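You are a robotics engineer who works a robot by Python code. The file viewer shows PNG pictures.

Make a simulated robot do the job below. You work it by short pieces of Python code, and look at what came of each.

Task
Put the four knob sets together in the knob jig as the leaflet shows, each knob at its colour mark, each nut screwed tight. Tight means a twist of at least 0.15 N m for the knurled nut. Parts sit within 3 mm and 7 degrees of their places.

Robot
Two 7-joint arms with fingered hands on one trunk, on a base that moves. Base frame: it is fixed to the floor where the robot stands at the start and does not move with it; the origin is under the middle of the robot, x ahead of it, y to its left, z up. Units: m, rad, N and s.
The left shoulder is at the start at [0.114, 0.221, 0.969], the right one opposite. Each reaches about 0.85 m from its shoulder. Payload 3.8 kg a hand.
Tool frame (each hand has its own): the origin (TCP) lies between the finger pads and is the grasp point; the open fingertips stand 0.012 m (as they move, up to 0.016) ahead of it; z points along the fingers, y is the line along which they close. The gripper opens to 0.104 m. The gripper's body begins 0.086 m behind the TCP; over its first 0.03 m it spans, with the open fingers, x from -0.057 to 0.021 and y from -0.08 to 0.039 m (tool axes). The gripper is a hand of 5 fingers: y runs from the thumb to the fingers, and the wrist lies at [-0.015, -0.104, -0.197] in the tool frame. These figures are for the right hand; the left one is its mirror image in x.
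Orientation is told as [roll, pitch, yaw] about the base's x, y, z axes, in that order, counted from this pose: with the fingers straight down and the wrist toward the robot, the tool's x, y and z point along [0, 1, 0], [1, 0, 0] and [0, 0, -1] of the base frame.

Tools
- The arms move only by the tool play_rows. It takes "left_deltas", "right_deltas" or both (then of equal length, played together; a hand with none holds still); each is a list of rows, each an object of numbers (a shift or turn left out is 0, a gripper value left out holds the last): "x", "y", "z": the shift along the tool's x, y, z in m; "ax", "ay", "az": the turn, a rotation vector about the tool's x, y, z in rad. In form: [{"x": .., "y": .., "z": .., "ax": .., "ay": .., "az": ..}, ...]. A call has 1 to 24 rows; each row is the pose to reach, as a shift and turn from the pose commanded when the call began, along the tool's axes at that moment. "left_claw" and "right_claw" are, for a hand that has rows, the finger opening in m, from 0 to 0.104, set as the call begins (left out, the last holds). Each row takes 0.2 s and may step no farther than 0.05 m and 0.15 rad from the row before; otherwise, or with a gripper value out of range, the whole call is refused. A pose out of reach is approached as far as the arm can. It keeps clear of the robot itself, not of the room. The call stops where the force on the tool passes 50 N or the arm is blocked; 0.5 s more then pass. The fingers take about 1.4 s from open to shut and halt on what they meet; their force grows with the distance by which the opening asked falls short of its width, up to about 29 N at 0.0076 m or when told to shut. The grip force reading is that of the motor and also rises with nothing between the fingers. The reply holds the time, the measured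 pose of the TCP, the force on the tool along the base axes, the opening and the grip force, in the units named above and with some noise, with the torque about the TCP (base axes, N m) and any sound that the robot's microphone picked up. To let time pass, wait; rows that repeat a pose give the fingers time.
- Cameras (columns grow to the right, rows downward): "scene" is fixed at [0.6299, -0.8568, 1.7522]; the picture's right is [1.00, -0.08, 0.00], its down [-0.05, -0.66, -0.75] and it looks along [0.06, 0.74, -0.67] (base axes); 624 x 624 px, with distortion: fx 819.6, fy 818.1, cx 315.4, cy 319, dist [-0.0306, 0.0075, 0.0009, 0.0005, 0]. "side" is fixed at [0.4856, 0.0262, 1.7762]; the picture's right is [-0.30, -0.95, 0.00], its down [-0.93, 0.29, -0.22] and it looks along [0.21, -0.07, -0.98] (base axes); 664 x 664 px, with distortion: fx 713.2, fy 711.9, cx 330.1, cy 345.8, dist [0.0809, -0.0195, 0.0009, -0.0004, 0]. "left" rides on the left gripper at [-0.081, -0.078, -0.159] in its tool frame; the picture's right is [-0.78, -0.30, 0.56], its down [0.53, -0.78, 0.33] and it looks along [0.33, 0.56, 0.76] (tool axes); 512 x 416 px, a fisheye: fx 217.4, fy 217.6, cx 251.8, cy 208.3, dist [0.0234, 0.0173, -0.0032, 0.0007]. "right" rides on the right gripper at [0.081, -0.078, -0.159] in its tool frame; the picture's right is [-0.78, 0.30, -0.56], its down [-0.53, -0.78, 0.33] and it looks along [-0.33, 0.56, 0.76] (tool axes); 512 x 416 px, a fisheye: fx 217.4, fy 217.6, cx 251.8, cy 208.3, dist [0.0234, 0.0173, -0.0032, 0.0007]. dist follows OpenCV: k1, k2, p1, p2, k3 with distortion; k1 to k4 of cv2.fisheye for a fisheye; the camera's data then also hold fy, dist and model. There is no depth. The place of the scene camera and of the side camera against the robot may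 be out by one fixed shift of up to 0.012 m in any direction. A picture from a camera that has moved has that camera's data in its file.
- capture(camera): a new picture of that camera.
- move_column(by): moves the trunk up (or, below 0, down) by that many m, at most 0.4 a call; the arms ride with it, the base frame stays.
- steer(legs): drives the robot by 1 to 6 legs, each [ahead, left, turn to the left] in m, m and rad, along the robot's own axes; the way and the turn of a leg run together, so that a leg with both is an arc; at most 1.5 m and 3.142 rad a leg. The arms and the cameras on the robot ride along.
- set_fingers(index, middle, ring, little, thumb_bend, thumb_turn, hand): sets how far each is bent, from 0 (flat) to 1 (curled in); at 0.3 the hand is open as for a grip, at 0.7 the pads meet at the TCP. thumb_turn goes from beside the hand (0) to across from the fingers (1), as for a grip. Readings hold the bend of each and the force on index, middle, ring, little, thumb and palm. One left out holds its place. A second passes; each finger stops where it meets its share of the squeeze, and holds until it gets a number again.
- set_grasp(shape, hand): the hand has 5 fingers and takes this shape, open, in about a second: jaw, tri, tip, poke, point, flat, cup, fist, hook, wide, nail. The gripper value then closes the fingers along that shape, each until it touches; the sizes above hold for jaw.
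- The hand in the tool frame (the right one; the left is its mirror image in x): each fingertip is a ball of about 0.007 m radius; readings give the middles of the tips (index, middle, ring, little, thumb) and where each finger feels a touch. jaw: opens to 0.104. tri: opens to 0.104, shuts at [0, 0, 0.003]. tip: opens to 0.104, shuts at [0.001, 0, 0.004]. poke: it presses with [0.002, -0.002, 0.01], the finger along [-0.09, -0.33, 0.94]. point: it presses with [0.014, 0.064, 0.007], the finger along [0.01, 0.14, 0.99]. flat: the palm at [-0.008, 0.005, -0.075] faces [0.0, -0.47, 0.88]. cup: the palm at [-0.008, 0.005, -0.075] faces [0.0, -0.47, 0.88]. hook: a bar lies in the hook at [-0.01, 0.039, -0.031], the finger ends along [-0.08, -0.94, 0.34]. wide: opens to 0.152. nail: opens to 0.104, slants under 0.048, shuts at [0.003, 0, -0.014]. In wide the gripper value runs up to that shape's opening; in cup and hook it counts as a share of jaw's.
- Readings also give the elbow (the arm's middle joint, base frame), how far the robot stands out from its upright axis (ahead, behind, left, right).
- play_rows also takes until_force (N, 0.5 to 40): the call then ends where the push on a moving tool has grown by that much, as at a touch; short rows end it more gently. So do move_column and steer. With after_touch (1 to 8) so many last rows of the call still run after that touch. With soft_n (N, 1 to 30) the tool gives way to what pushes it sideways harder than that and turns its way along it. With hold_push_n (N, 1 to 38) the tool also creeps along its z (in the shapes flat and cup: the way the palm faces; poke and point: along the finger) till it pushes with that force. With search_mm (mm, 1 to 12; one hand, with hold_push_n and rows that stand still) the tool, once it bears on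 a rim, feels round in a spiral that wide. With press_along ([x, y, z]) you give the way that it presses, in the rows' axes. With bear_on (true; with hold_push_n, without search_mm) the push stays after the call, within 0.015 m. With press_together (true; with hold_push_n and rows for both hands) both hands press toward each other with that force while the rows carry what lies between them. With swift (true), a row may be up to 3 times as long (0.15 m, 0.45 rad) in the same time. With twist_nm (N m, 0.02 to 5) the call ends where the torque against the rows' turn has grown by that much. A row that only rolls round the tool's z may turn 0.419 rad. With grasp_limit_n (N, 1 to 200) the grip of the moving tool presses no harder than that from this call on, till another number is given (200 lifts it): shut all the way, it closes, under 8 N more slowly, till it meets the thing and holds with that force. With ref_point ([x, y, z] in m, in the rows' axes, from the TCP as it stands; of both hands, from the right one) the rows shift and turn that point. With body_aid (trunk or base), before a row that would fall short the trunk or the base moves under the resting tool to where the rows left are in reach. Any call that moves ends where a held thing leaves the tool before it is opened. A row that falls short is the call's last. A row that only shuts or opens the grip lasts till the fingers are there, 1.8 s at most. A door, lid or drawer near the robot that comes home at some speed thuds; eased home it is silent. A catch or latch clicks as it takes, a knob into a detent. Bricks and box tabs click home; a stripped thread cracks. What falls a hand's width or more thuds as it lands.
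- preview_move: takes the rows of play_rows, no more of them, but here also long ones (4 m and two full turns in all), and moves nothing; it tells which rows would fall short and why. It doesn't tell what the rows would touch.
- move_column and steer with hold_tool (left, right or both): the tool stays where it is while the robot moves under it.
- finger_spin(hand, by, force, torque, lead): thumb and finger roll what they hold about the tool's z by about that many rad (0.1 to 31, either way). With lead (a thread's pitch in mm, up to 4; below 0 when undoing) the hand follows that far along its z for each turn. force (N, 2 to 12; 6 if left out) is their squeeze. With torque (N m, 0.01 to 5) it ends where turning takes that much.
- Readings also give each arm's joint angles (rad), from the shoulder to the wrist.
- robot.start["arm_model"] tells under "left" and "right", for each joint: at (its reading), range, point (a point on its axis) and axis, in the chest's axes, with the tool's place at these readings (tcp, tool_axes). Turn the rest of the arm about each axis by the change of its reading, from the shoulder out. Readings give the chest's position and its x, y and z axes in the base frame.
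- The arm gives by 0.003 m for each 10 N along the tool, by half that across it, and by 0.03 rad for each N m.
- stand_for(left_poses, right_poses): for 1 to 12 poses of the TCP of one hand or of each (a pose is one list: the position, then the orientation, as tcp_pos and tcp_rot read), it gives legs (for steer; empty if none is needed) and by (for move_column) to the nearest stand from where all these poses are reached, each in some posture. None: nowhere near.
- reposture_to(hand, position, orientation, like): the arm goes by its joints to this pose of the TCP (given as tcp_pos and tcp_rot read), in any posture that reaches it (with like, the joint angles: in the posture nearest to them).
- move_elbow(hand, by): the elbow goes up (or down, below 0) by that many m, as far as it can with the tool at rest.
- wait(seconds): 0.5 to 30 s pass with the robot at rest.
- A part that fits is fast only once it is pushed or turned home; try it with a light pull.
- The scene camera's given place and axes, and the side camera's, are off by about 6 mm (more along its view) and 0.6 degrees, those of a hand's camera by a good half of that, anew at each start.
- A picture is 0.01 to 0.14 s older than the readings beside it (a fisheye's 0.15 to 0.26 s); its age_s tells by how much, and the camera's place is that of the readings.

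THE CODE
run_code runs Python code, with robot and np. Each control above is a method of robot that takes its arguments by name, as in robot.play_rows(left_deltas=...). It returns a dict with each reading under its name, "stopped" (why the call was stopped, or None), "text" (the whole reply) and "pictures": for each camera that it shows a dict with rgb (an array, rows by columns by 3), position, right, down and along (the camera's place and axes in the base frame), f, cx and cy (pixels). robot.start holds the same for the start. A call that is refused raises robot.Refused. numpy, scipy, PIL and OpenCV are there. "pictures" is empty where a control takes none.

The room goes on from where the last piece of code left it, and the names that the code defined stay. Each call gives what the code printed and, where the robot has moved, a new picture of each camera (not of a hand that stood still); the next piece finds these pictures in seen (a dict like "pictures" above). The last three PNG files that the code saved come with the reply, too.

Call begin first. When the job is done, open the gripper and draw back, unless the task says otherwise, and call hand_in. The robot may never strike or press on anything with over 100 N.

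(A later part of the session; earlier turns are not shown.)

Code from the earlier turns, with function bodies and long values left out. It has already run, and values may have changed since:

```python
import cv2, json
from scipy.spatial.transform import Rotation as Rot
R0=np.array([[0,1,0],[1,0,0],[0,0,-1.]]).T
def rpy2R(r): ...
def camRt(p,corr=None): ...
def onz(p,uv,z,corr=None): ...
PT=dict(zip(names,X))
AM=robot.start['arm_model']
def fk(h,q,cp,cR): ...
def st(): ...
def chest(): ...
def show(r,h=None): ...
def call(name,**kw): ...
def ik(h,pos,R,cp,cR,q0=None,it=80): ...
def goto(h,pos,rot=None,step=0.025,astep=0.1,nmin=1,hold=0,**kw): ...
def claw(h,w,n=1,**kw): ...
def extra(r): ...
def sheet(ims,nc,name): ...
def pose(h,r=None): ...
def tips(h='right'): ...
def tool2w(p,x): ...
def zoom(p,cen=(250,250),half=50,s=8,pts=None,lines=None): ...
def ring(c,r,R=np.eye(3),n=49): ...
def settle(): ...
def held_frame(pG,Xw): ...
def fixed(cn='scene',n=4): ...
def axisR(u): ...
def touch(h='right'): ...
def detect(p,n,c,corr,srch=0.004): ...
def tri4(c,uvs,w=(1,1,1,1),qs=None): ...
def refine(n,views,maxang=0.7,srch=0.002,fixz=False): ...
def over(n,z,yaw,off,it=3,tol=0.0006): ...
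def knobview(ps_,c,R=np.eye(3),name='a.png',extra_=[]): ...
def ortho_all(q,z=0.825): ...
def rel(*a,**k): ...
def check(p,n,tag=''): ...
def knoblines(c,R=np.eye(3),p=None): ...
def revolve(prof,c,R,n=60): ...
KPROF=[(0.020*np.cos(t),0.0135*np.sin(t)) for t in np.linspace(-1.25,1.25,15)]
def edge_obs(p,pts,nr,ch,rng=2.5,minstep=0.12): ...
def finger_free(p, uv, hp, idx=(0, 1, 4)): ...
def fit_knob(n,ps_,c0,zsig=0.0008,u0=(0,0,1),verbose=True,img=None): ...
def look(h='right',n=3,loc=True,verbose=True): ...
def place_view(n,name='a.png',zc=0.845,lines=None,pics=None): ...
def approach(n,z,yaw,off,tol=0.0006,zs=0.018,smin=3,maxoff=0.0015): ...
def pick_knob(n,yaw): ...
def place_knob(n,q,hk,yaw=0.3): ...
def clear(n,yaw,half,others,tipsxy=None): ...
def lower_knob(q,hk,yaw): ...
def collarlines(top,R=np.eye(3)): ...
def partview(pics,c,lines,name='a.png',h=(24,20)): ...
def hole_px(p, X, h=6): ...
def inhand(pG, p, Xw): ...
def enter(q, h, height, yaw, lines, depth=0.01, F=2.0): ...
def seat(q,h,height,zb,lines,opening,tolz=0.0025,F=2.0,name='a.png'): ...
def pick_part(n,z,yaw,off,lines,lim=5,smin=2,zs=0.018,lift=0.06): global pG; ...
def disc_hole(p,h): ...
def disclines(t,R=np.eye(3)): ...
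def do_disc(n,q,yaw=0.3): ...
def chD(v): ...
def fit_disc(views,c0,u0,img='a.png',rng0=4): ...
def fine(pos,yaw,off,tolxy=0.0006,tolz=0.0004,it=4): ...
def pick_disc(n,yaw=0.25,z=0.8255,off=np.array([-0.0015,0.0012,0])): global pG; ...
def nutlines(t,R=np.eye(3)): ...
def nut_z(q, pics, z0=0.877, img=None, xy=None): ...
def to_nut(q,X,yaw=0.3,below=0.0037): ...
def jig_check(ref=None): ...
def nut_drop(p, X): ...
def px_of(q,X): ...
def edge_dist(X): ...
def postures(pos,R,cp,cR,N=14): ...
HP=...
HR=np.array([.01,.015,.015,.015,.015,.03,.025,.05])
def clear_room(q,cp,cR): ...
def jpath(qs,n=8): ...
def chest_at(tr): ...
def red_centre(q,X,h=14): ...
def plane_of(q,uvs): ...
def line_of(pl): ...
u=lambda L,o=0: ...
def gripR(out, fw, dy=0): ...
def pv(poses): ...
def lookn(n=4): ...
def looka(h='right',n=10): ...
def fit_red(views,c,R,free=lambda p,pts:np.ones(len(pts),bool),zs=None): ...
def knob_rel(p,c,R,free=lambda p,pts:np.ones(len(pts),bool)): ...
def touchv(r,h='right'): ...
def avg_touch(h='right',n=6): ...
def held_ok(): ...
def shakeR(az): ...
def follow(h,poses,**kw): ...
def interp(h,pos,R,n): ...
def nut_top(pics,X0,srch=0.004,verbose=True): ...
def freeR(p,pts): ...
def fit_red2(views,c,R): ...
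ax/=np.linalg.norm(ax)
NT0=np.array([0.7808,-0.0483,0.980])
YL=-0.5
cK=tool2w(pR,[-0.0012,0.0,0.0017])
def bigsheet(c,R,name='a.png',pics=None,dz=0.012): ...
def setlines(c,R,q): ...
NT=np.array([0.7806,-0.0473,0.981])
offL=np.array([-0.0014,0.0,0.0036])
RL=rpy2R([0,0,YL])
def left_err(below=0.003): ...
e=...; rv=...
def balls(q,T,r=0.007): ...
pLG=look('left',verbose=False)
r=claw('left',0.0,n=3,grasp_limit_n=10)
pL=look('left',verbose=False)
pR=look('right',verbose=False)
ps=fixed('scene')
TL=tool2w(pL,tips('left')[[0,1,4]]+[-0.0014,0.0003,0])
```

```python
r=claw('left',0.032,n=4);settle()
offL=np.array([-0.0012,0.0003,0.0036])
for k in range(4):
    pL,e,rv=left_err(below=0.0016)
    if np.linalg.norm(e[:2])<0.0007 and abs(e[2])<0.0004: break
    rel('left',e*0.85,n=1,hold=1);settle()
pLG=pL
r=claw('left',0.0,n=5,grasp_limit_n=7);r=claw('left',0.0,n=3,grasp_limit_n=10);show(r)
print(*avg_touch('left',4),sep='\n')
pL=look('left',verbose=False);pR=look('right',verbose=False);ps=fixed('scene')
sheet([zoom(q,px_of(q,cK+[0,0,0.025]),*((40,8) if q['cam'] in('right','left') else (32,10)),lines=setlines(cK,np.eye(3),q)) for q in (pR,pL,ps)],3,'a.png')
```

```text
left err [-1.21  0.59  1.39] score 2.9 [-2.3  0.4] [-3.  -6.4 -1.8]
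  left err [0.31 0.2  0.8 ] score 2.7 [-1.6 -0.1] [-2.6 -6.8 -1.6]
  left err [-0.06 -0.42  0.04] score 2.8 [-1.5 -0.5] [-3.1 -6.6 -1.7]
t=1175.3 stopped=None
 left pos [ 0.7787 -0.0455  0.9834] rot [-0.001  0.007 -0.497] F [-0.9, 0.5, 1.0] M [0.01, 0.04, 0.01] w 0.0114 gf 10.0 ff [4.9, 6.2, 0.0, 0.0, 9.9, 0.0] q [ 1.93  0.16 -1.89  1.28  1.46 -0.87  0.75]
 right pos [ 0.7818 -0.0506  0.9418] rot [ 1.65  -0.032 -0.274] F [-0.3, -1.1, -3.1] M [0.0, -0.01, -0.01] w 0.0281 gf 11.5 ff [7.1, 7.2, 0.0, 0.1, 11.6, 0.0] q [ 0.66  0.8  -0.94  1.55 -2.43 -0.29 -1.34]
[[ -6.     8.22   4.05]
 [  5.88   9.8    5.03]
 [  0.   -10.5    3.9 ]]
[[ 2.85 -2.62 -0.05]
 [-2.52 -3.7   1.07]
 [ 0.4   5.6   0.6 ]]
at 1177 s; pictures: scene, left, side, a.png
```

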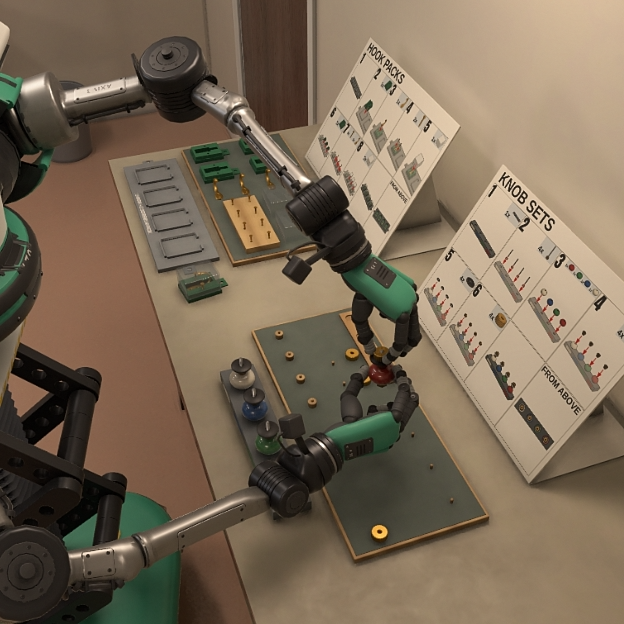

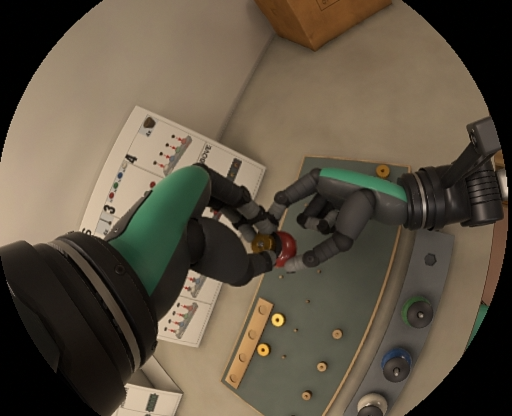

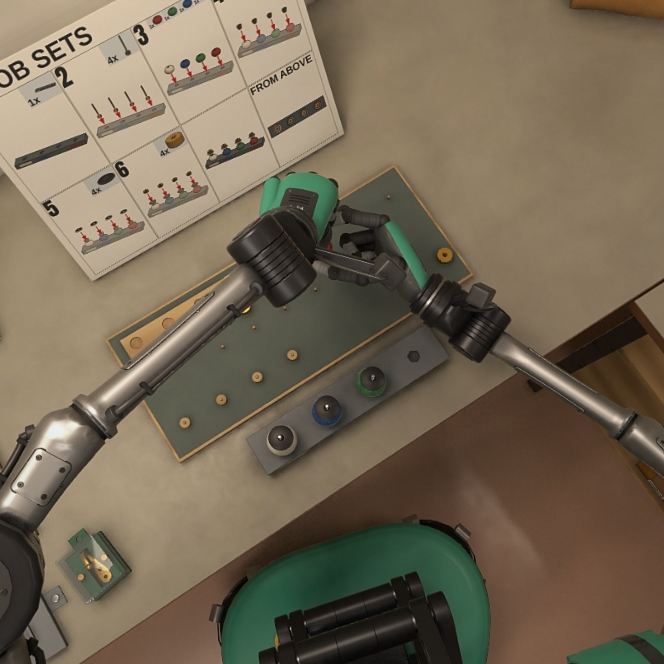

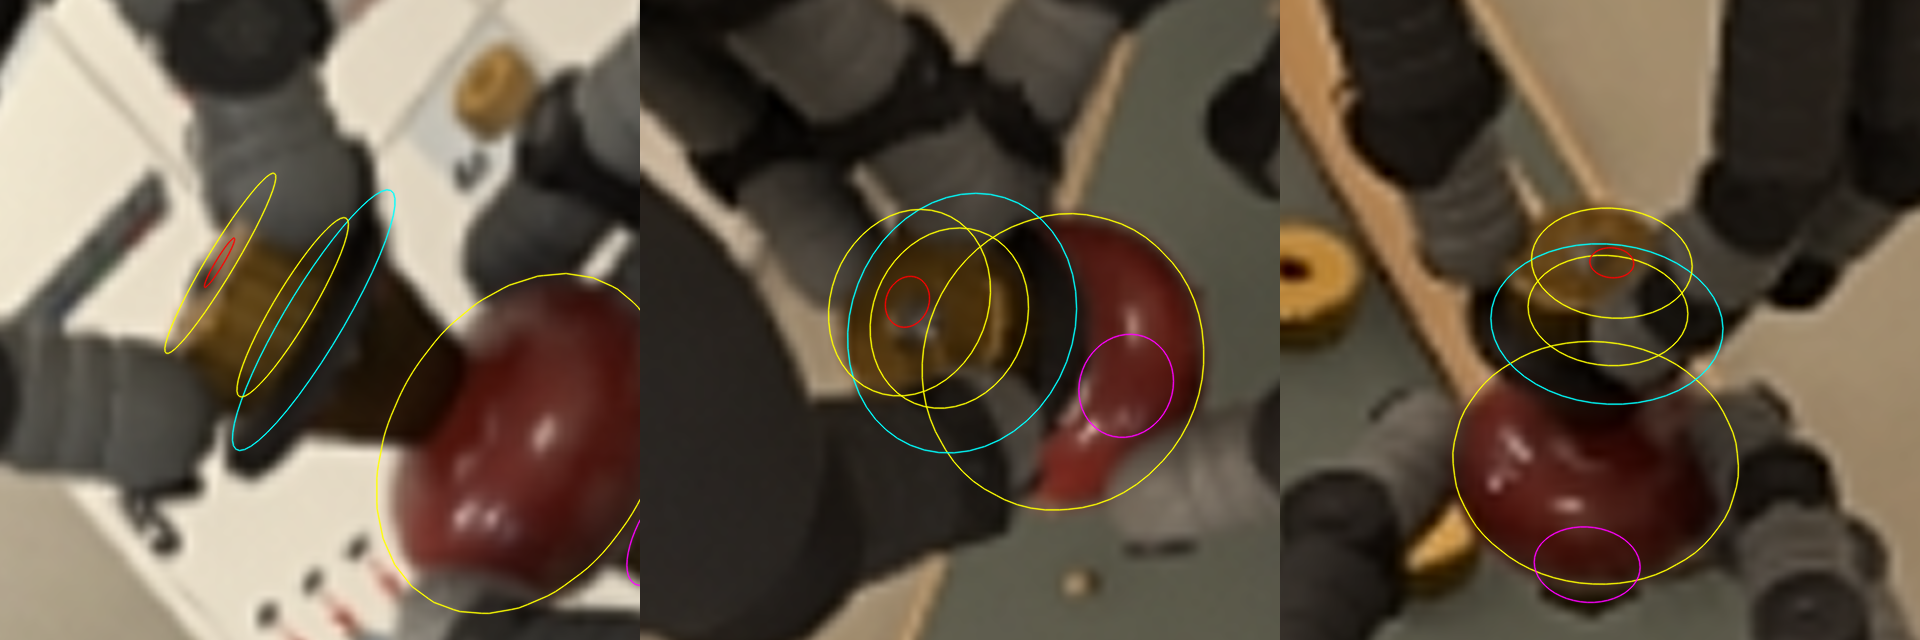

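```python
import inspect
r=settle();show(r);print(touch('left'));print(touch('right'))
r=claw('right',0.056,n=4)
r=settle();show(r);print(touch('left'));print(touch('right'))
pR=look('right',loc=False,verbose=False) if False else looka('right',3)
pL=looka('left',3);ps=fixed('scene')
cK=np.array([0.7818,-0.0474,0.9426])
bigsheet(cK,np.eye(3))
```

```text
t=1178.0 stopped=None
 left pos [ 0.7786 -0.0455  0.9834] rot [-0.001  0.007 -0.497] F [-0.1, 1.0, 1.2] M [0.0, 0.0, 0.01] w 0.0114 gf 10.0 ff [4.5, 6.6, 0.1, 0.0, 10.2, 0.1] q [ 1.93  0.16 -1.89  1.28  1.46 -0.87  0.75]
 right pos [ 0.7818 -0.0505  0.9418] rot [ 1.65  -0.032 -0.274] F [0.4, -1.0, -2.1] M [-0.01, -0.04, -0.01] w 0.0281 gf 11.8 ff [7.1, 7.2, 0.0, 0.0, 11.6, 0.0] q [ 0.66  0.8  -0.94  1.55 -2.43 -0.29 -1.34]
left_touch: [[-0.0066, 0.0074, 0.004], [0.0062, 0.0099, 0.0051], -, -, [-0.0003, -0.0098, 0.0038]]
right_touch: [[0.0064, 0.0148, 0.0033], [-0.0053, 0.0163, 0.0044], -, -, [0.0001, -0.0199, 0.0014]]
t=1180.4 stopped=None
 left pos [ 0.7785 -0.0455  0.9832] rot [-0.001  0.007 -0.497] F [0.5, 0.5, -0.6] M [0.01, -0.02, -0.01] w 0.0000 gf 10.0 ff [0.0, 0.0, 0.1, 0.0, 0.0, 0.0] q [ 1.93  0.16 -1.89  1.28  1.46 -0.87  0.75]
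 right pos [ 0.7817 -0.0504  0.9423] rot [ 1.65  -0.032 -0.274] F [-0.3, -0.1, 1.5] M [0.03, -0.02, -0.03] w 0.0562 gf 0.0 ff [0.0, 0.0, 0.1, 0.0, 0.1, 0.0] q [ 0.66  0.8  -0.94  1.55 -2.43 -0.29 -1.34]
None
None
at 1180 s; pictures: scene, right, left, side, a.png
```

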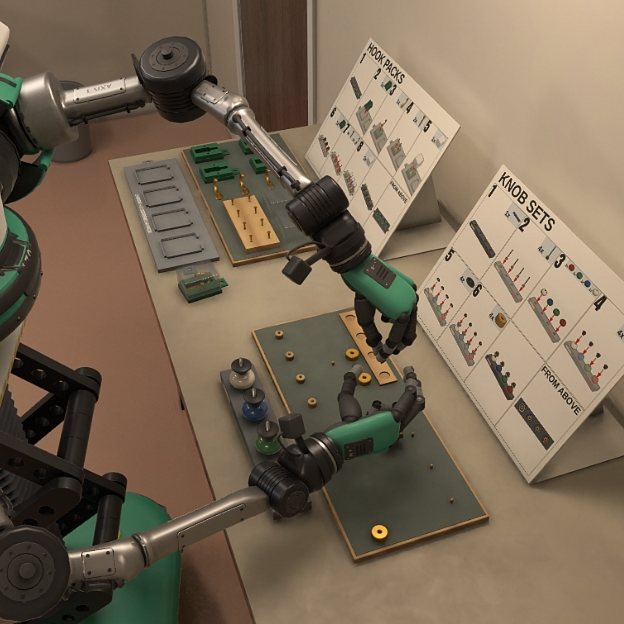

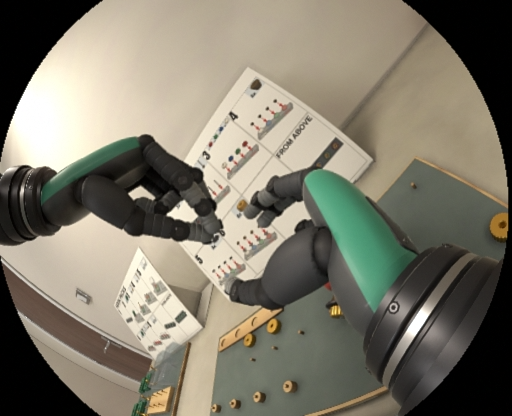

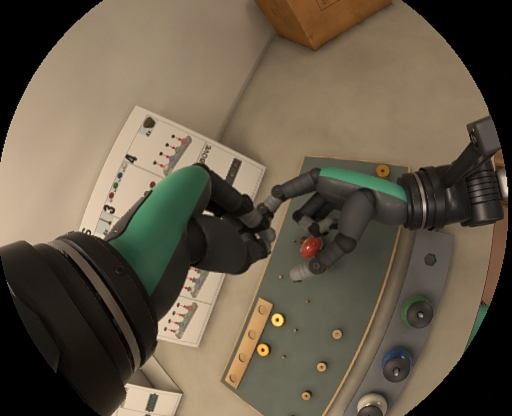

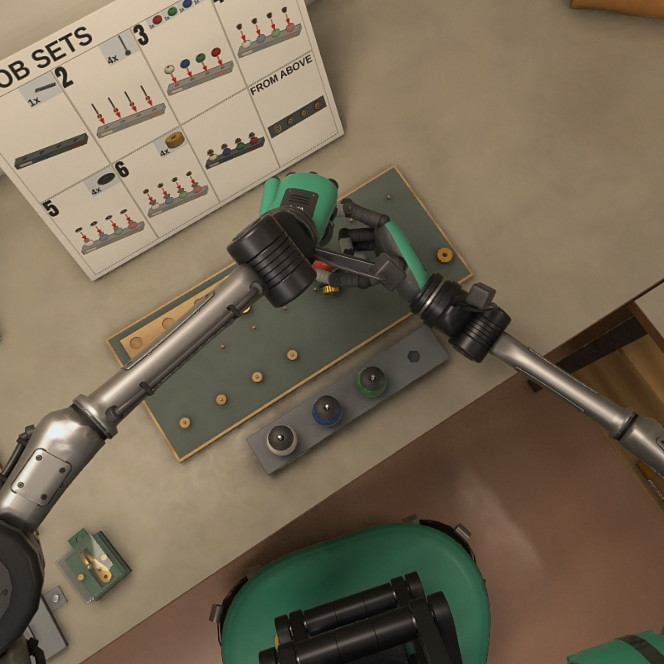

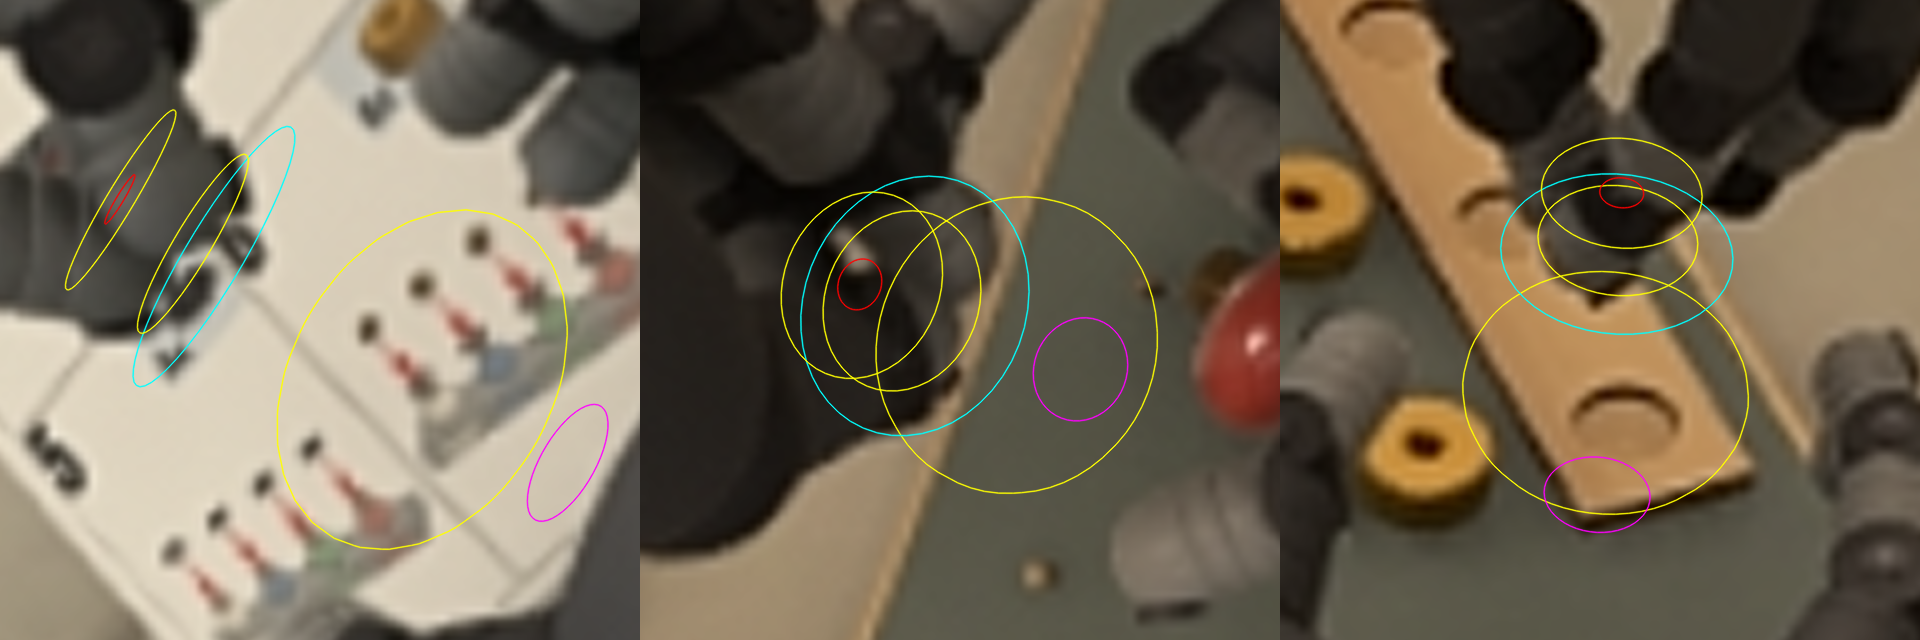

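```python
print(extra(r))
pS=fixed('side');pL=looka('left',4)
X=onz(pL,np.array([311.,246.]),0.83,pL['corr']);print(X)
sheet([zoom(pL,px_of(pL,X),40,8),zoom(pS,px_of(pS,X),32,10),zoom(pR,px_of(pR,X),40,8)],3,'a.png')
print(tips('left'));print(st()['right_elbow'] if 'right_elbow' in st() else [k for k in st().keys()])
```

```text
[]
[ 0.7954 -0.0649  0.83  ]
[[-0.0093  0.0028  0.0042]
 [ 0.0089  0.0032  0.003 ]
 [ 0.0254 -0.0073 -0.0586]
 [ 0.036  -0.0078 -0.0651]
 [-0.0002 -0.002   0.0015]]
[0.3512, -0.3658, 0.9925]
at 1180 s; pictures: a.png
```

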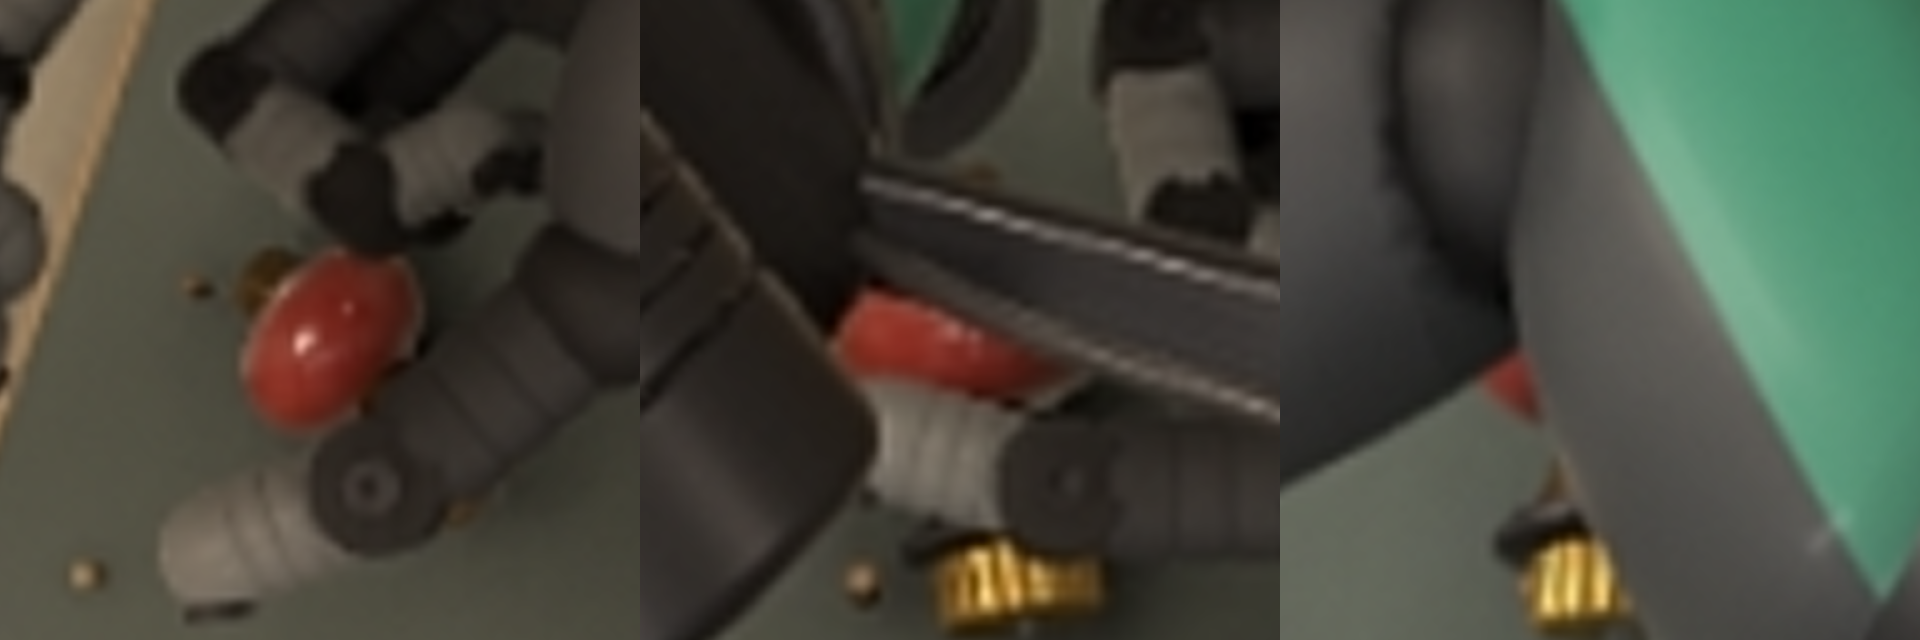

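```python
r=rel('left',[0,0,0.05],n=4,left_claw=0.04)
r=goto('left',[0.70,0.30,1.06],[0,0,-0.3],step=0.035)
zR=pose('right')[1][:,2]
r=rel('right',-zR*0.06+np.array([0,0,0.06]),n=6)
r=settle();show(r)
pS=fixed('side',6);ps=fixed('scene',6);pR=looka('right',4);pL=looka('left',4)
X=np.array([0.785,-0.062,0.83])
sheet([zoom(pS,px_of(pS,X),40,8),zoom(ps,px_of(ps,X),40,8),zoom(pR,px_of(pR,X),40,8)],3,'a.png')
```

```text
t=1186.8 stopped=None
 left pos [0.7008 0.2989 1.0592] rot [-0.002  0.    -0.299] F [0.6, -0.2, 0.0] M [0.0, 0.02, 0.0] w 0.0404 gf 0.1 ff [0.0, 0.0, 0.0, 0.1, 0.0, 0.0] q [ 2.18  1.24 -1.88  1.96  1.5  -1.07  0.47]
 right pos [ 0.7661 -0.1079  0.9966] rot [ 1.651 -0.032 -0.273] F [-0.8, 0.2, -0.3] M [0.02, 0.03, -0.03] w 0.0562 gf 0.0 ff [0.0, 0.0, 0.1, 0.0, 0.0, 0.1] q [ 0.68  1.04 -0.92  1.71 -2.39 -0.3  -1.22]
at 1187 s; pictures: scene, right, left, side, a.png
```

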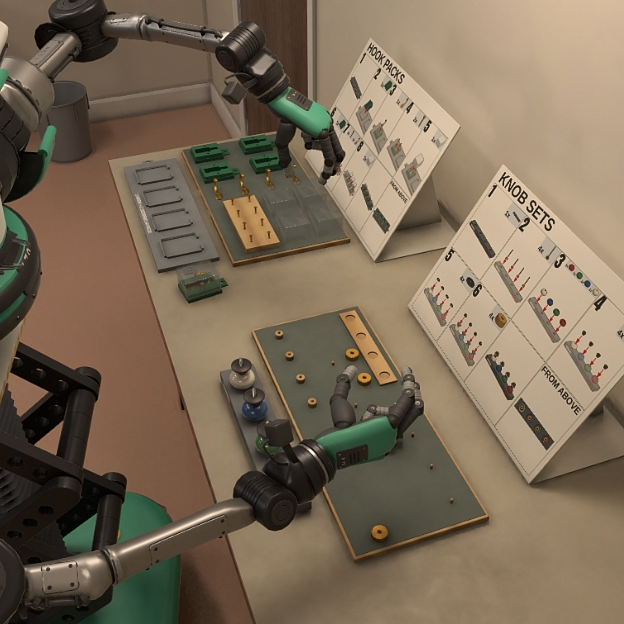

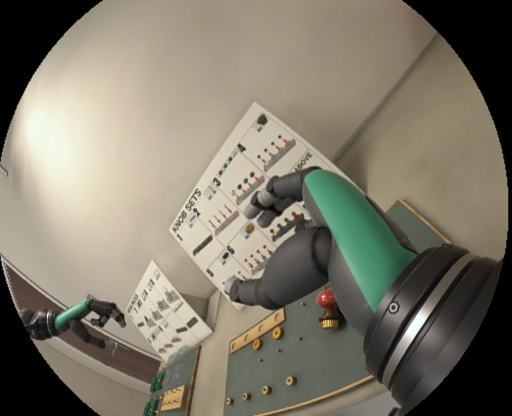

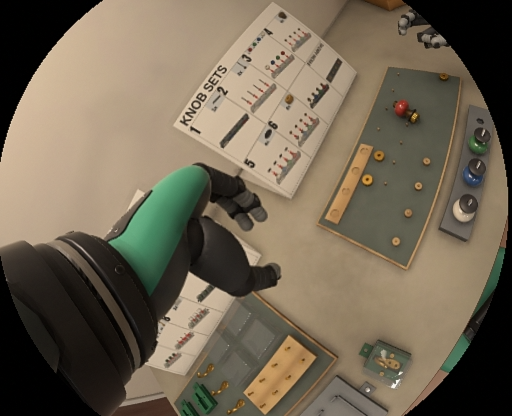

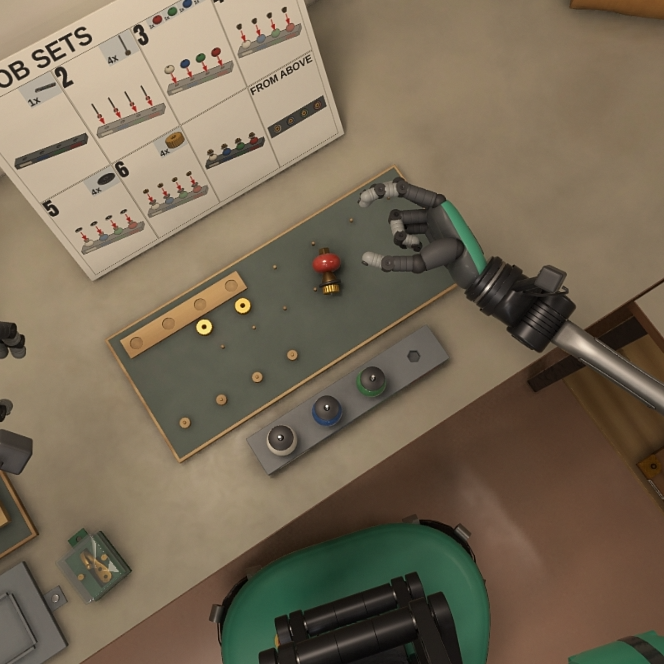

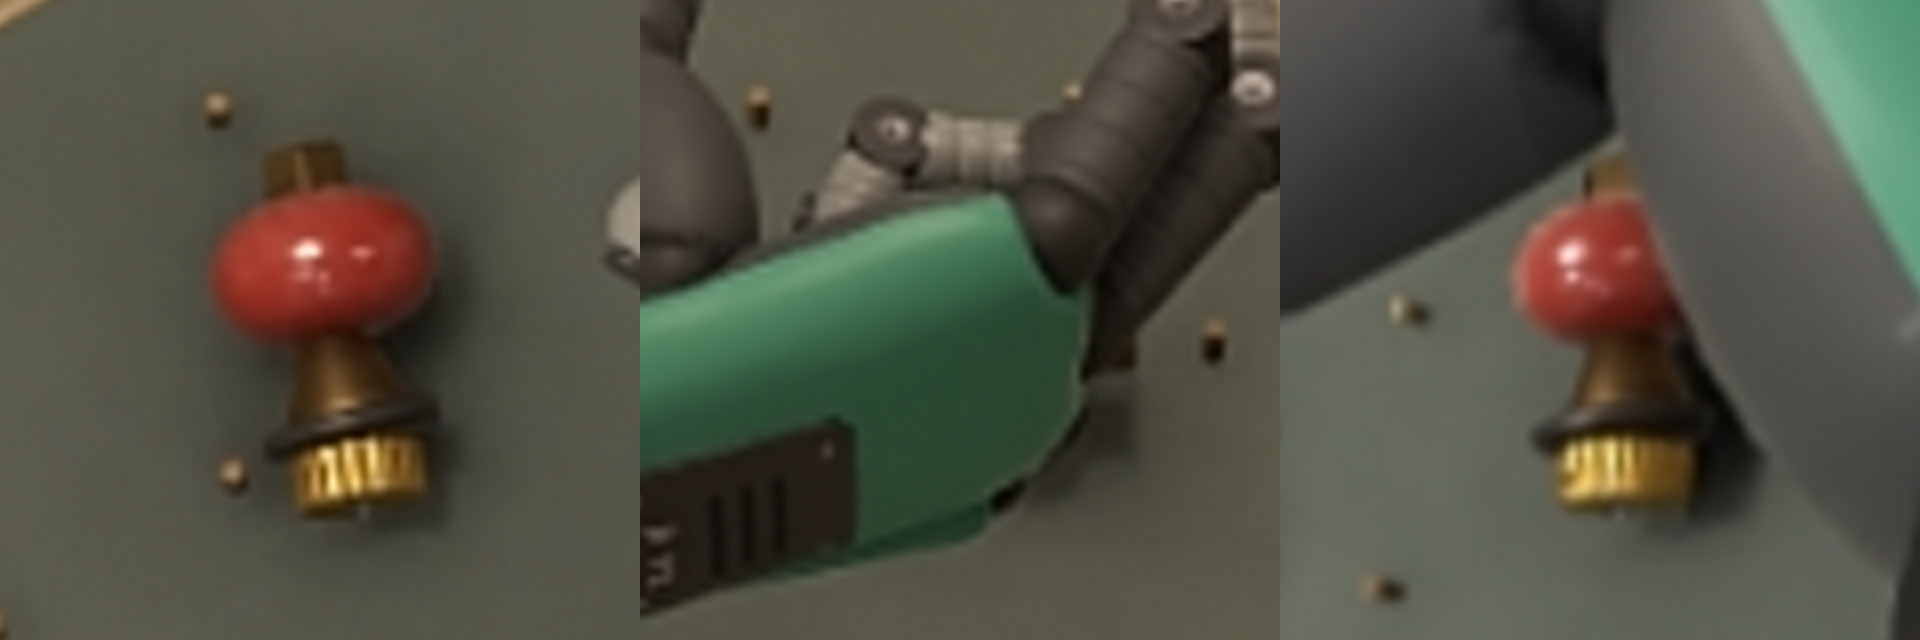

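```python
def zpx(p,X,half,s,xy):
    c=px_of(p,X);x0,y0=int(c[0]-half),int(c[1]-half);return (np.array(xy)+.5)/s-.5+[x0,y0]
kc=onz(pS,zpx(pS,X,40,8,(322,265)),0.8315,pS['corr']);nt=onz(pS,zpx(pS,X,40,8,(364,508)),0.8265,pS['corr'])
print(kc,nt,np.linalg.norm(nt-kc))
u=(nt-kc)/np.linalg.norm(nt-kc);print(u,np.arctan2(u[1],u[0]))
print(robot.start['arm_model']['right'])
print({k:np.round(v,4).tolist() for k,v in PT.items() if k[0] in 'PN'})
print(KPROF)
```

```text
[ 0.7956 -0.0648  0.8315] [ 0.7531 -0.0591  0.8265] 0.043120320815275705
[-0.9845  0.1318 -0.116 ] 3.0085254125860565
{'at': [1.98461, 0.91822, -0.70162, 1.88112, -1.82666, 2.00748, -2.39459], 'range': [[-1.15192, 2.96706], [-0.40143, 2.56563], [-2.56563, 2.56563], [0.03491, 2.51327], [-2.86234, 2.86234], [-2.00713, 2.00713], [-3.00197, 3.00197]], 'point': [[0.0395, -0.1521, 0.0001], [0.0395, -0.2211, 0.0001], [0.0882, -0.2907, 0.0216], [0.2067, -0.4415, 0.0983], [0.2222, -0.3957, 0.196], [0.2188, -0.2584, 0.3717], [0.2657, -0.2584, 0.3431]], 'axis': [[0.0, -1.0, 0.0], [0.4025, 0.0, -0.9154], [0.5558, -0.7946, 0.2444], [-0.8153, -0.4637, 0.3467], [-0.0153, 0.6158, 0.7877], [-0.3536, 0.7336, -0.5804], [0.854, 0.0, -0.5203]], 'slides': [False, False, False, False, False, False, False], 'tcp': [0.3886, -0.2434, 0.2269], 'tool_axes': [[-0.0001, 1.0, -0.0001], [0.9295, 0.0001, 0.3689], [0.3689, -0.0001, -0.9295]]}
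{'N1': [0.7609, 0.1204, 0.822], 'N2': [0.7743, 0.0623, 0.822], 'N3': [0.7923, -0.152, 0.822], 'N4': [0.7605, -0.2274, 0.822], 'P0': [0.741, 0.0561, 0.8202], 'P1': [0.7545, 0.0082, 0.8203], 'P2': [0.7679, -0.0399, 0.82], 'P3': [0.8329, -0.0568, 0.8206], 'P4': [0.8502, -0.1183, 0.8202], 'P5': [0.868, -0.1801, 0.8193], 'P6': [0.7276, 0.104, 0.82], 'P7': [0.8156, 0.0048, 0.8209]}
[(np.float64(0.006306447247905374), np.float64(-0.012811292361300413)), (np.float64(0.009577411919092777), np.float64(-0.01185145425937895)), (np.float64(0.012543785111490336), np.float64(-0.01051470306139673)), (np.float64(0.015111226934013932), np.float64(-0.008843551611910002)), (np.float64(0.01719808475356857), np.float64(-0.00689114772324854)), (np.float64(0.018737990002669427), np.float64(-0.004719583909827117)), (np.float64(0.019681968906252602), np.float64(-0.0023979226531182013)), (np.float64(0.02), np.float64(0.0)), (np.float64(0.019681968906252602), np.float64(0.0023979226531182013)), (np.float64(0.018737990002669427), np.float64(0.0047195839098271184)), (np.float64(0.01719808475356857), np.float64(0.006891147723248542)), (np.float64(0.01511122693401393), np.float64(0.008843551611910003)), (np.float64(0.012543785111490336), np.float64(0.01051470306139673)), (np.float64(0.009577411919092772), np.float64(0.011851454259378951)), (np.float64(0.006306447247905374), np.float64(0.012811292361300413))]
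at 1187 s; pictures: none, as the robot has not moved
```

```python
cp,cR=chest();print(cp,st().get('trunk travel left'),[l for l in st()['text'].split('\n') if l.startswith('trunk')])
cK=np.array([0.7956,-0.0648,0.8315]);az=3.0085;el=-0.148
u=np.array([np.cos(az)*np.cos(el),np.sin(az)*np.cos(el),np.sin(el)])
def gripR(u,y,th):
    # tool axes with u_tool=(sin th,0,-cos th), tool y = y
    y=y-u*(u@y);y/=np.linalg.norm(y);w=np.cross(y,u)   # w: at th=0 z=-u, x=y x z=-w
    z=-np.cos(th)*u-np.sin(th)*w;x=np.cross(y,z)
    return np.c_[x,y,z]
yh=np.cross(u,[0,0,1.]);yh/=np.linalg.norm(yh);print(yh)
rng=np.random.default_rng(0)
def best_ik(h,pos,R,cp,cR,n=14):
    rg=np.array(AM[h]['range']);out=[]
    for k in range(n):
        q,e,m,j,el=ik(h,pos,R,cp,cR,q0=rng.uniform(rg[:,0],rg[:,1]) if k else None)
        if e<0.001: out.append((m,j,q,el))
    out.sort(key=lambda o:-o[0]);return out
for h in ['right','left']:
  for sg in [1,-1]:
    for th in [35,45,55,90]:
        R=gripR(u,sg*yh,sg*np.radians(th))
        o=best_ik(h,cK,R,cp,cR,8)
        print(h,sg,th,'z',np.round(R[:,2],2),'u_t',np.round(u@R,2),[(round(a[0],2),a[1],np.round(a[2],2).tolist(),np.round(a[3],2).tolist()) for a in o[:1]])
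```

```text
[0.185  0.0469 1.1777] None ['trunk travel left (down, up): [-0.248, 0.208]']
[ 0.1327  0.9912 -0.    ]
right 1 35 z [ 0.89 -0.12 -0.45] u_t [ 0.57  0.   -0.82] []
right 1 45 z [ 0.8  -0.11 -0.6 ] u_t [ 0.71  0.   -0.71] [(np.float64(0.85), 3, [1.24, 0.83, -1.61, 1.66, 0.28, -0.3, -0.1], [0.42, -0.37, 1.08])]
right 1 55 z [ 0.68 -0.09 -0.73] u_t [ 0.82  0.   -0.57] [(np.float64(0.91), 3, [1.24, 0.81, -1.53, 1.6, 0.95, -0.37, -0.64], [0.43, -0.37, 1.08])]
right 1 90 z [ 0.15 -0.02 -0.99] u_t [ 1.  0. -0.] [(np.float64(0.88), 5, [1.12, 0.48, -0.99, 1.08, -1.64, 1.13, 1.99], [0.46, -0.29, 1.04])]
right -1 35 z [ 0.89 -0.12 -0.45] u_t [-0.57 -0.   -0.82] [(np.float64(0.25), 6, [0.51, -0.12, -0.61, 1.24, -1.07, -1.48, 2.75], [0.36, -0.12, 0.92])]
right -1 45 z [ 0.8  -0.11 -0.6 ] u_t [-0.71 -0.   -0.71] [(np.float64(0.37), 5, [1.57, 0.09, -2.16, 1.26, -2.39, 1.64, 0.34], [0.51, -0.18, 1.12])]
right -1 55 z [ 0.68 -0.09 -0.73] u_t [-0.82 -0.   -0.57] [(np.float64(0.39), 5, [1.58, 0.12, -2.09, 1.23, -2.28, 1.62, 0.16], [0.51, -0.18, 1.13])]
right -1 90 z [ 0.15 -0.02 -0.99] u_t [-1. -0. -0.] [(np.float64(0.33), 5, [1.54, -0.03, -1.91, 0.69, -1.91, 1.68, -0.62], [0.51, -0.14, 1.12])]
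left 1 35 z [ 0.89 -0.12 -0.45] u_t [ 0.57  0.   -0.82] []
left 1 45 z [ 0.8  -0.11 -0.6 ] u_t [ 0.71  0.   -0.71] []
left 1 55 z [ 0.68 -0.09 -0.73] u_t [ 0.82  0.   -0.57] []
left 1 90 z [ 0.15 -0.02 -0.99] u_t [ 1.  0. -0.] []
left -1 35 z [ 0.89 -0.12 -0.45] u_t [-0.57 -0.   -0.82] [(np.float64(0.71), 1, [1.18, 0.31, -1.6, 1.34, -0.06, -0.27, -0.0], [0.48, 0.33, 1.03])]
left -1 45 z [ 0.8  -0.11 -0.6 ] u_t [-0.71 -0.   -0.71] [(np.float64(0.68), 1, [1.36, 0.28, -1.76, 1.31, 0.47, -0.25, -0.2], [0.5, 0.32, 1.08])]
left -1 55 z [ 0.68 -0.09 -0.73] u_t [-0.82 -0.   -0.57] [(np.float64(0.65), 1, [1.38, 0.25, -1.7, 1.23, 1.18, -0.34, -0.8], [0.5, 0.31, 1.08])]
left -1 90 z [ 0.15 -0.02 -0.99] u_t [-1. -0. -0.] []
at 1187 s; pictures: none, as the robot has not moved
```

```python
print(np.round(np.c_[HP,HR],3))
tp,tR=pose('right')
def toolgrid(p,x,tp,tR):
    L=[]
    for y in np.arange(-0.08,0.081,0.02): L.append((tp+np.array([[x,y,z] for z in np.linspace(-0.14,0.02,20)])@tR.T,(255,255,0) if abs(y)>1e-6 else (255,0,0)))
    for z in np.arange(-0.14,0.021,0.02): L.append((tp+np.array([[x,y,z] for y in np.linspace(-0.08,0.08,20)])@tR.T,(255,255,0) if abs(z)>1e-6 else (255,0,0)))
    return L
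c=tp+tR@np.array([0,0,-0.05])
sheet([zoom(pS,px_of(pS,c),75,6,lines=toolgrid(pS,-0.03,tp,tR)),zoom(ps,px_of(ps,c),75,6)],2,'a.png')
print(tips())
```

```text
[[ 0.     0.     0.     0.01 ]
 [ 0.01   0.06   0.     0.015]
 [ 0.    -0.06   0.     0.015]
 [-0.05   0.04  -0.04   0.015]
 [ 0.02   0.07  -0.05   0.015]
 [ 0.081 -0.078 -0.159  0.03 ]
 [ 0.1   -0.09  -0.18   0.025]
 [-0.015 -0.104 -0.197  0.05 ]]
[[ 0.0079  0.0352  0.004 ]
 [-0.0082  0.0354  0.0038]
 [-0.0247 -0.0068 -0.0546]
 [-0.0366 -0.0084 -0.0626]
 [-0.0001 -0.0362  0.0026]]
at 1187 s; pictures: a.png
```

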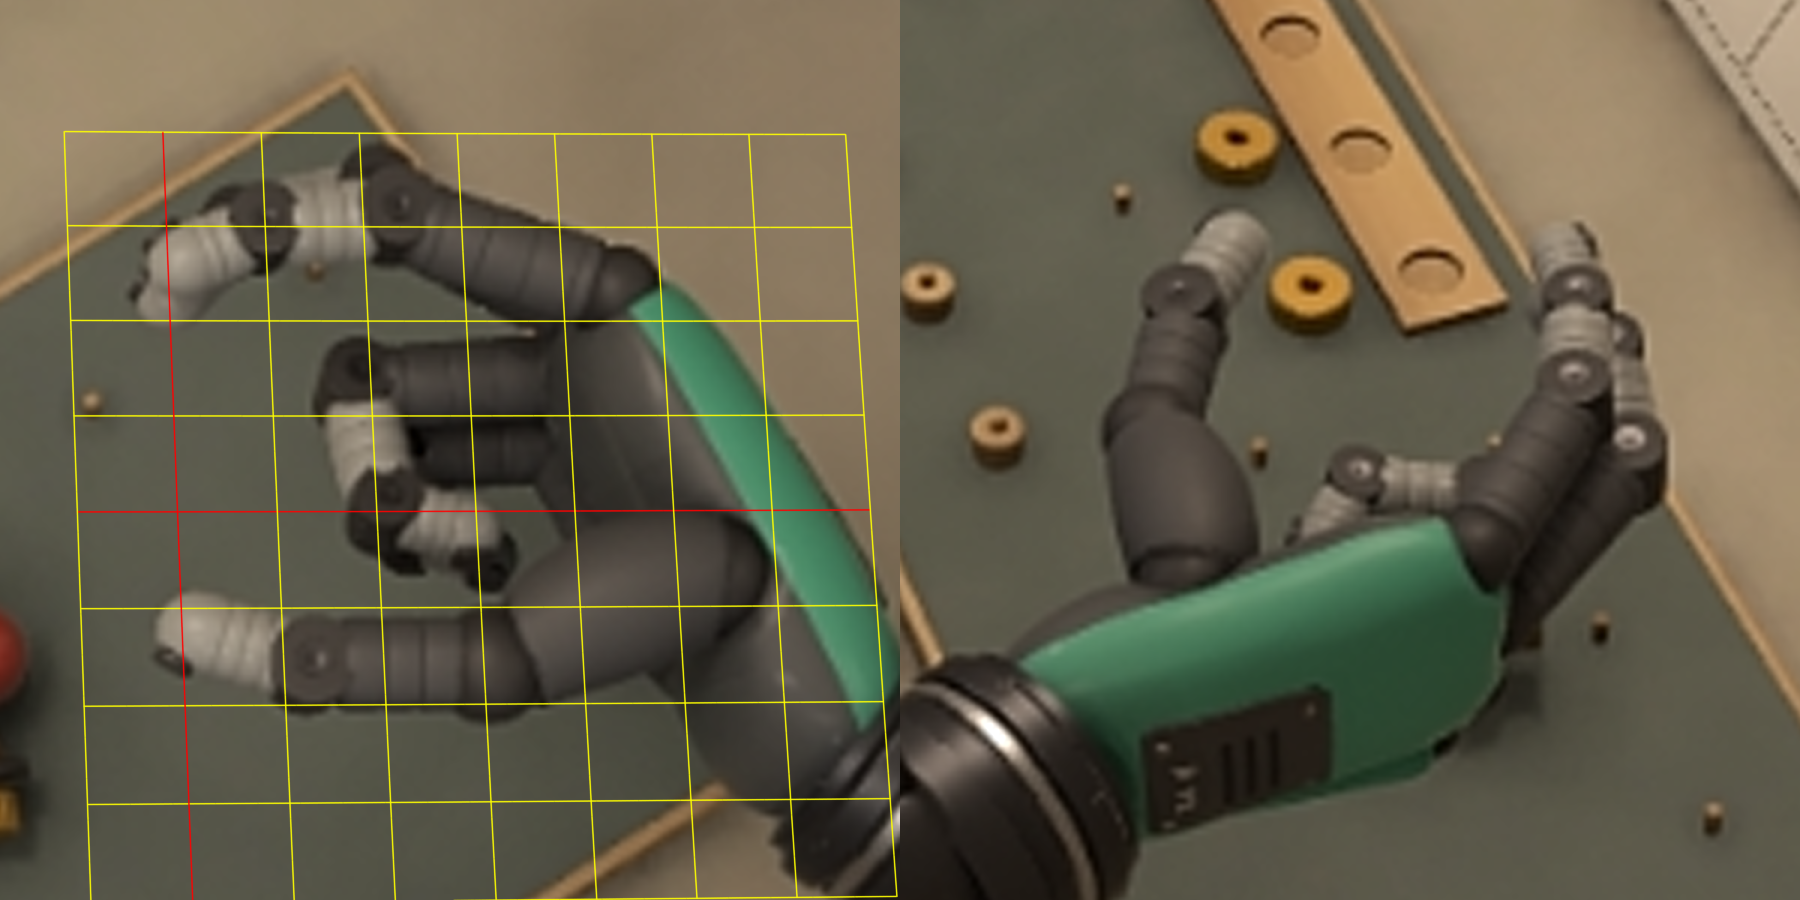

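```python
TH=np.radians(56)
RP=gripR(u,yh,TH);print(np.round(RP,2))
cp,cR=chest()
q0=np.array(st()['right_joint angles'])
qP,e,m,j,el=ik('right',cK,RP,cp,cR,q0=[1.24,0.81,-1.53,1.6,-2.19,0.37,2.5]);print('pick',np.round(qP,2),e,m,j,el)
qA,e,m,j,el=ik('right',cK+[-0.01,-0.02,0.22],RP,cp,cR,q0=qP);print('above',np.round(qA,2),e,m,j,el)
p0,R0_=pose('right')
qB,e,m,j,el=ik('right',p0+[0,0,0.08],R0_,cp,cR,q0=q0);print('up',np.round(qB,2),e,m,j,el)
for q in jpath([qB,qA],10):
    p_,R_,pts,ax=fk('right',q,cp,cR);P=p_+HP@R_.T
    print(np.round(p_,3),np.round(R_[:,2],2),'zmin %.3f xmax %.3f'%((P[:,2]-HR).min(),(P[:,0]+HR).max()),'cam',np.round(P[5],2))
P=cK+HP@RP.T;print(np.round(P,3))
for az_ in [68,83,98,113,128]:
    a=np.radians(az_-90);RQ=gripR(np.array([0,0,1.]),np.array([np.cos(a),np.sin(a),0]),TH)
    q,e,m,j,el=ik('right',np.r_[PT['Q4'][:2],0.8345],RQ,cp,cR,q0=q0);print(az_,np.round(RQ[:,2],2),np.round(q,2),round(e,4),round(m,2),j,np.round(el,2))
```

```text
[[-0.73  0.13  0.67]
 [ 0.1   0.99 -0.09]
 [-0.68  0.   -0.74]]
pick [ 0.9   0.73 -1.05  1.6  -2.16  0.59  2.18] 2.1074471902253033e-16 0.7061746849763333 4 [ 0.3992 -0.35    1.0169]
above [ 1.28  0.88 -0.98  1.82 -1.88  0.96  2.3 ] 3.213066146293925e-16 0.6944964783246901 3 [ 0.4187 -0.3836  1.1078]
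up [ 1.02  1.19 -1.18  1.85 -1.94 -0.24 -1.47] 2.66646644393663e-16 0.6611294768362701 3 [ 0.3353 -0.4357  1.1001]
[ 0.778 -0.102  1.087] [0.29 0.93 0.24] zmin 1.004 xmax 0.851 cam [ 0.68 -0.26  1.15]
[ 0.793 -0.099  1.095] [0.38 0.85 0.37] zmin 1.006 xmax 0.860 cam [ 0.71 -0.27  1.14]
[ 0.807 -0.097  1.098] [0.52 0.73 0.44] zmin 1.013 xmax 0.864 cam [ 0.73 -0.27  1.12]
[ 0.82  -0.097  1.096] [0.68 0.59 0.43] zmin 0.998 xmax 0.863 cam [ 0.74 -0.27  1.1 ]
[ 0.829 -0.098  1.09 ] [0.83 0.44 0.34] zmin 0.990 xmax 0.857 cam [ 0.73 -0.27  1.08]
[ 0.832 -0.098  1.081] [0.94 0.29 0.17] zmin 0.991 xmax 0.850 cam [ 0.71 -0.25  1.07]
[ 0.829 -0.097  1.071] [ 0.99  0.15 -0.05] zmin 1.000 xmax 0.853 cam [ 0.69 -0.23  1.06]
[ 0.819 -0.095  1.061] [ 0.96  0.03 -0.29] zmin 1.014 xmax 0.843 cam [ 0.66 -0.2   1.07]
[ 0.804 -0.091  1.054] [ 0.84 -0.05 -0.53] zmin 1.021 xmax 0.822 cam [ 0.63 -0.17  1.09]
[ 0.786 -0.085  1.052] [ 0.67 -0.09 -0.74] zmin 1.030 xmax 0.816 cam [ 0.61 -0.14  1.11]
[[ 0.796 -0.065  0.832]
 [ 0.796 -0.004  0.825]
 [ 0.788 -0.124  0.832]
 [ 0.811 -0.026  0.895]
 [ 0.757  0.011  0.855]
 [ 0.62  -0.12   0.894]
 [ 0.59  -0.128  0.897]
 [ 0.661 -0.152  0.987]]
68 [ 0.31  0.77 -0.56] [-0.29  0.69 -0.04  2.11 -2.36  0.48 -2.15] 0.0 0.4 3 [ 0.16 -0.36  0.95]
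83 [ 0.1   0.82 -0.56] [ 0.92  1.37 -1.49  1.96 -2.04 -0.09 -1.93] 0.0 0.55 3 [ 0.29 -0.45  1.11]
98 [-0.12  0.82 -0.56] [ 1.72  1.21 -2.36  1.78 -2.65 -0.4  -1.25] 0.0 0.2 2 [ 0.35 -0.44  1.16]
113 [-0.32  0.76 -0.56] [ 1.8   1.02 -2.5   1.56 -2.78 -0.7  -1.13] 0.0 0.07 2 [ 0.39 -0.41  1.17]
128 [-0.51  0.65 -0.56] [ 1.78  0.83 -2.53  1.33 -2.84 -0.99 -1.11] 0.0 0.03 4 [ 0.43 -0.38  1.17]
at 1187 s; pictures: none, as the robot has not moved
```

```python
r=rel('right',[-0.02,0,0.09],n=4)
rpyP=Rot.from_matrix(RP@R0.T).as_euler('xyz');print(rpyP,np.abs(rpy2R(rpyP)-RP).max())
r=call('reposture_to',hand='right',position=list(map(float,cK+[-0.01,-0.02,0.22])),orientation=list(map(float,rpyP)),like=list(map(float,qA)))
r=settle();show(r,'right');print(extra(r))
pR=look('right')
print(pR['vt'][0]-pR['tcp'][0] if isinstance(pR['tcp'],tuple) else pR['tcp'])
```

```text
[-0.7414  0.      1.4377] 2.220446049250313e-16
t=1192.7 stopped=None
 right pos [ 0.7851 -0.0843  1.0513] rot [-0.742 -0.003  1.436] F [0.8, -0.7, 0.6] M [0.05, 0.04, -0.02] w 0.0562 gf 0.1 ff [0.0, 0.0, 0.1, 0.0, 0.1, 0.0] q [ 1.27  0.87 -0.96  1.82 -1.89  0.97  2.3 ]
[]
loc (9, 33) e [-0.6   0.71 -0.65 -1.73  0.77 -1.39] med px 0.07 bad []
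[-0.0002 -0.0013 -0.    ]
at 1193 s; pictures: scene, right, side
```

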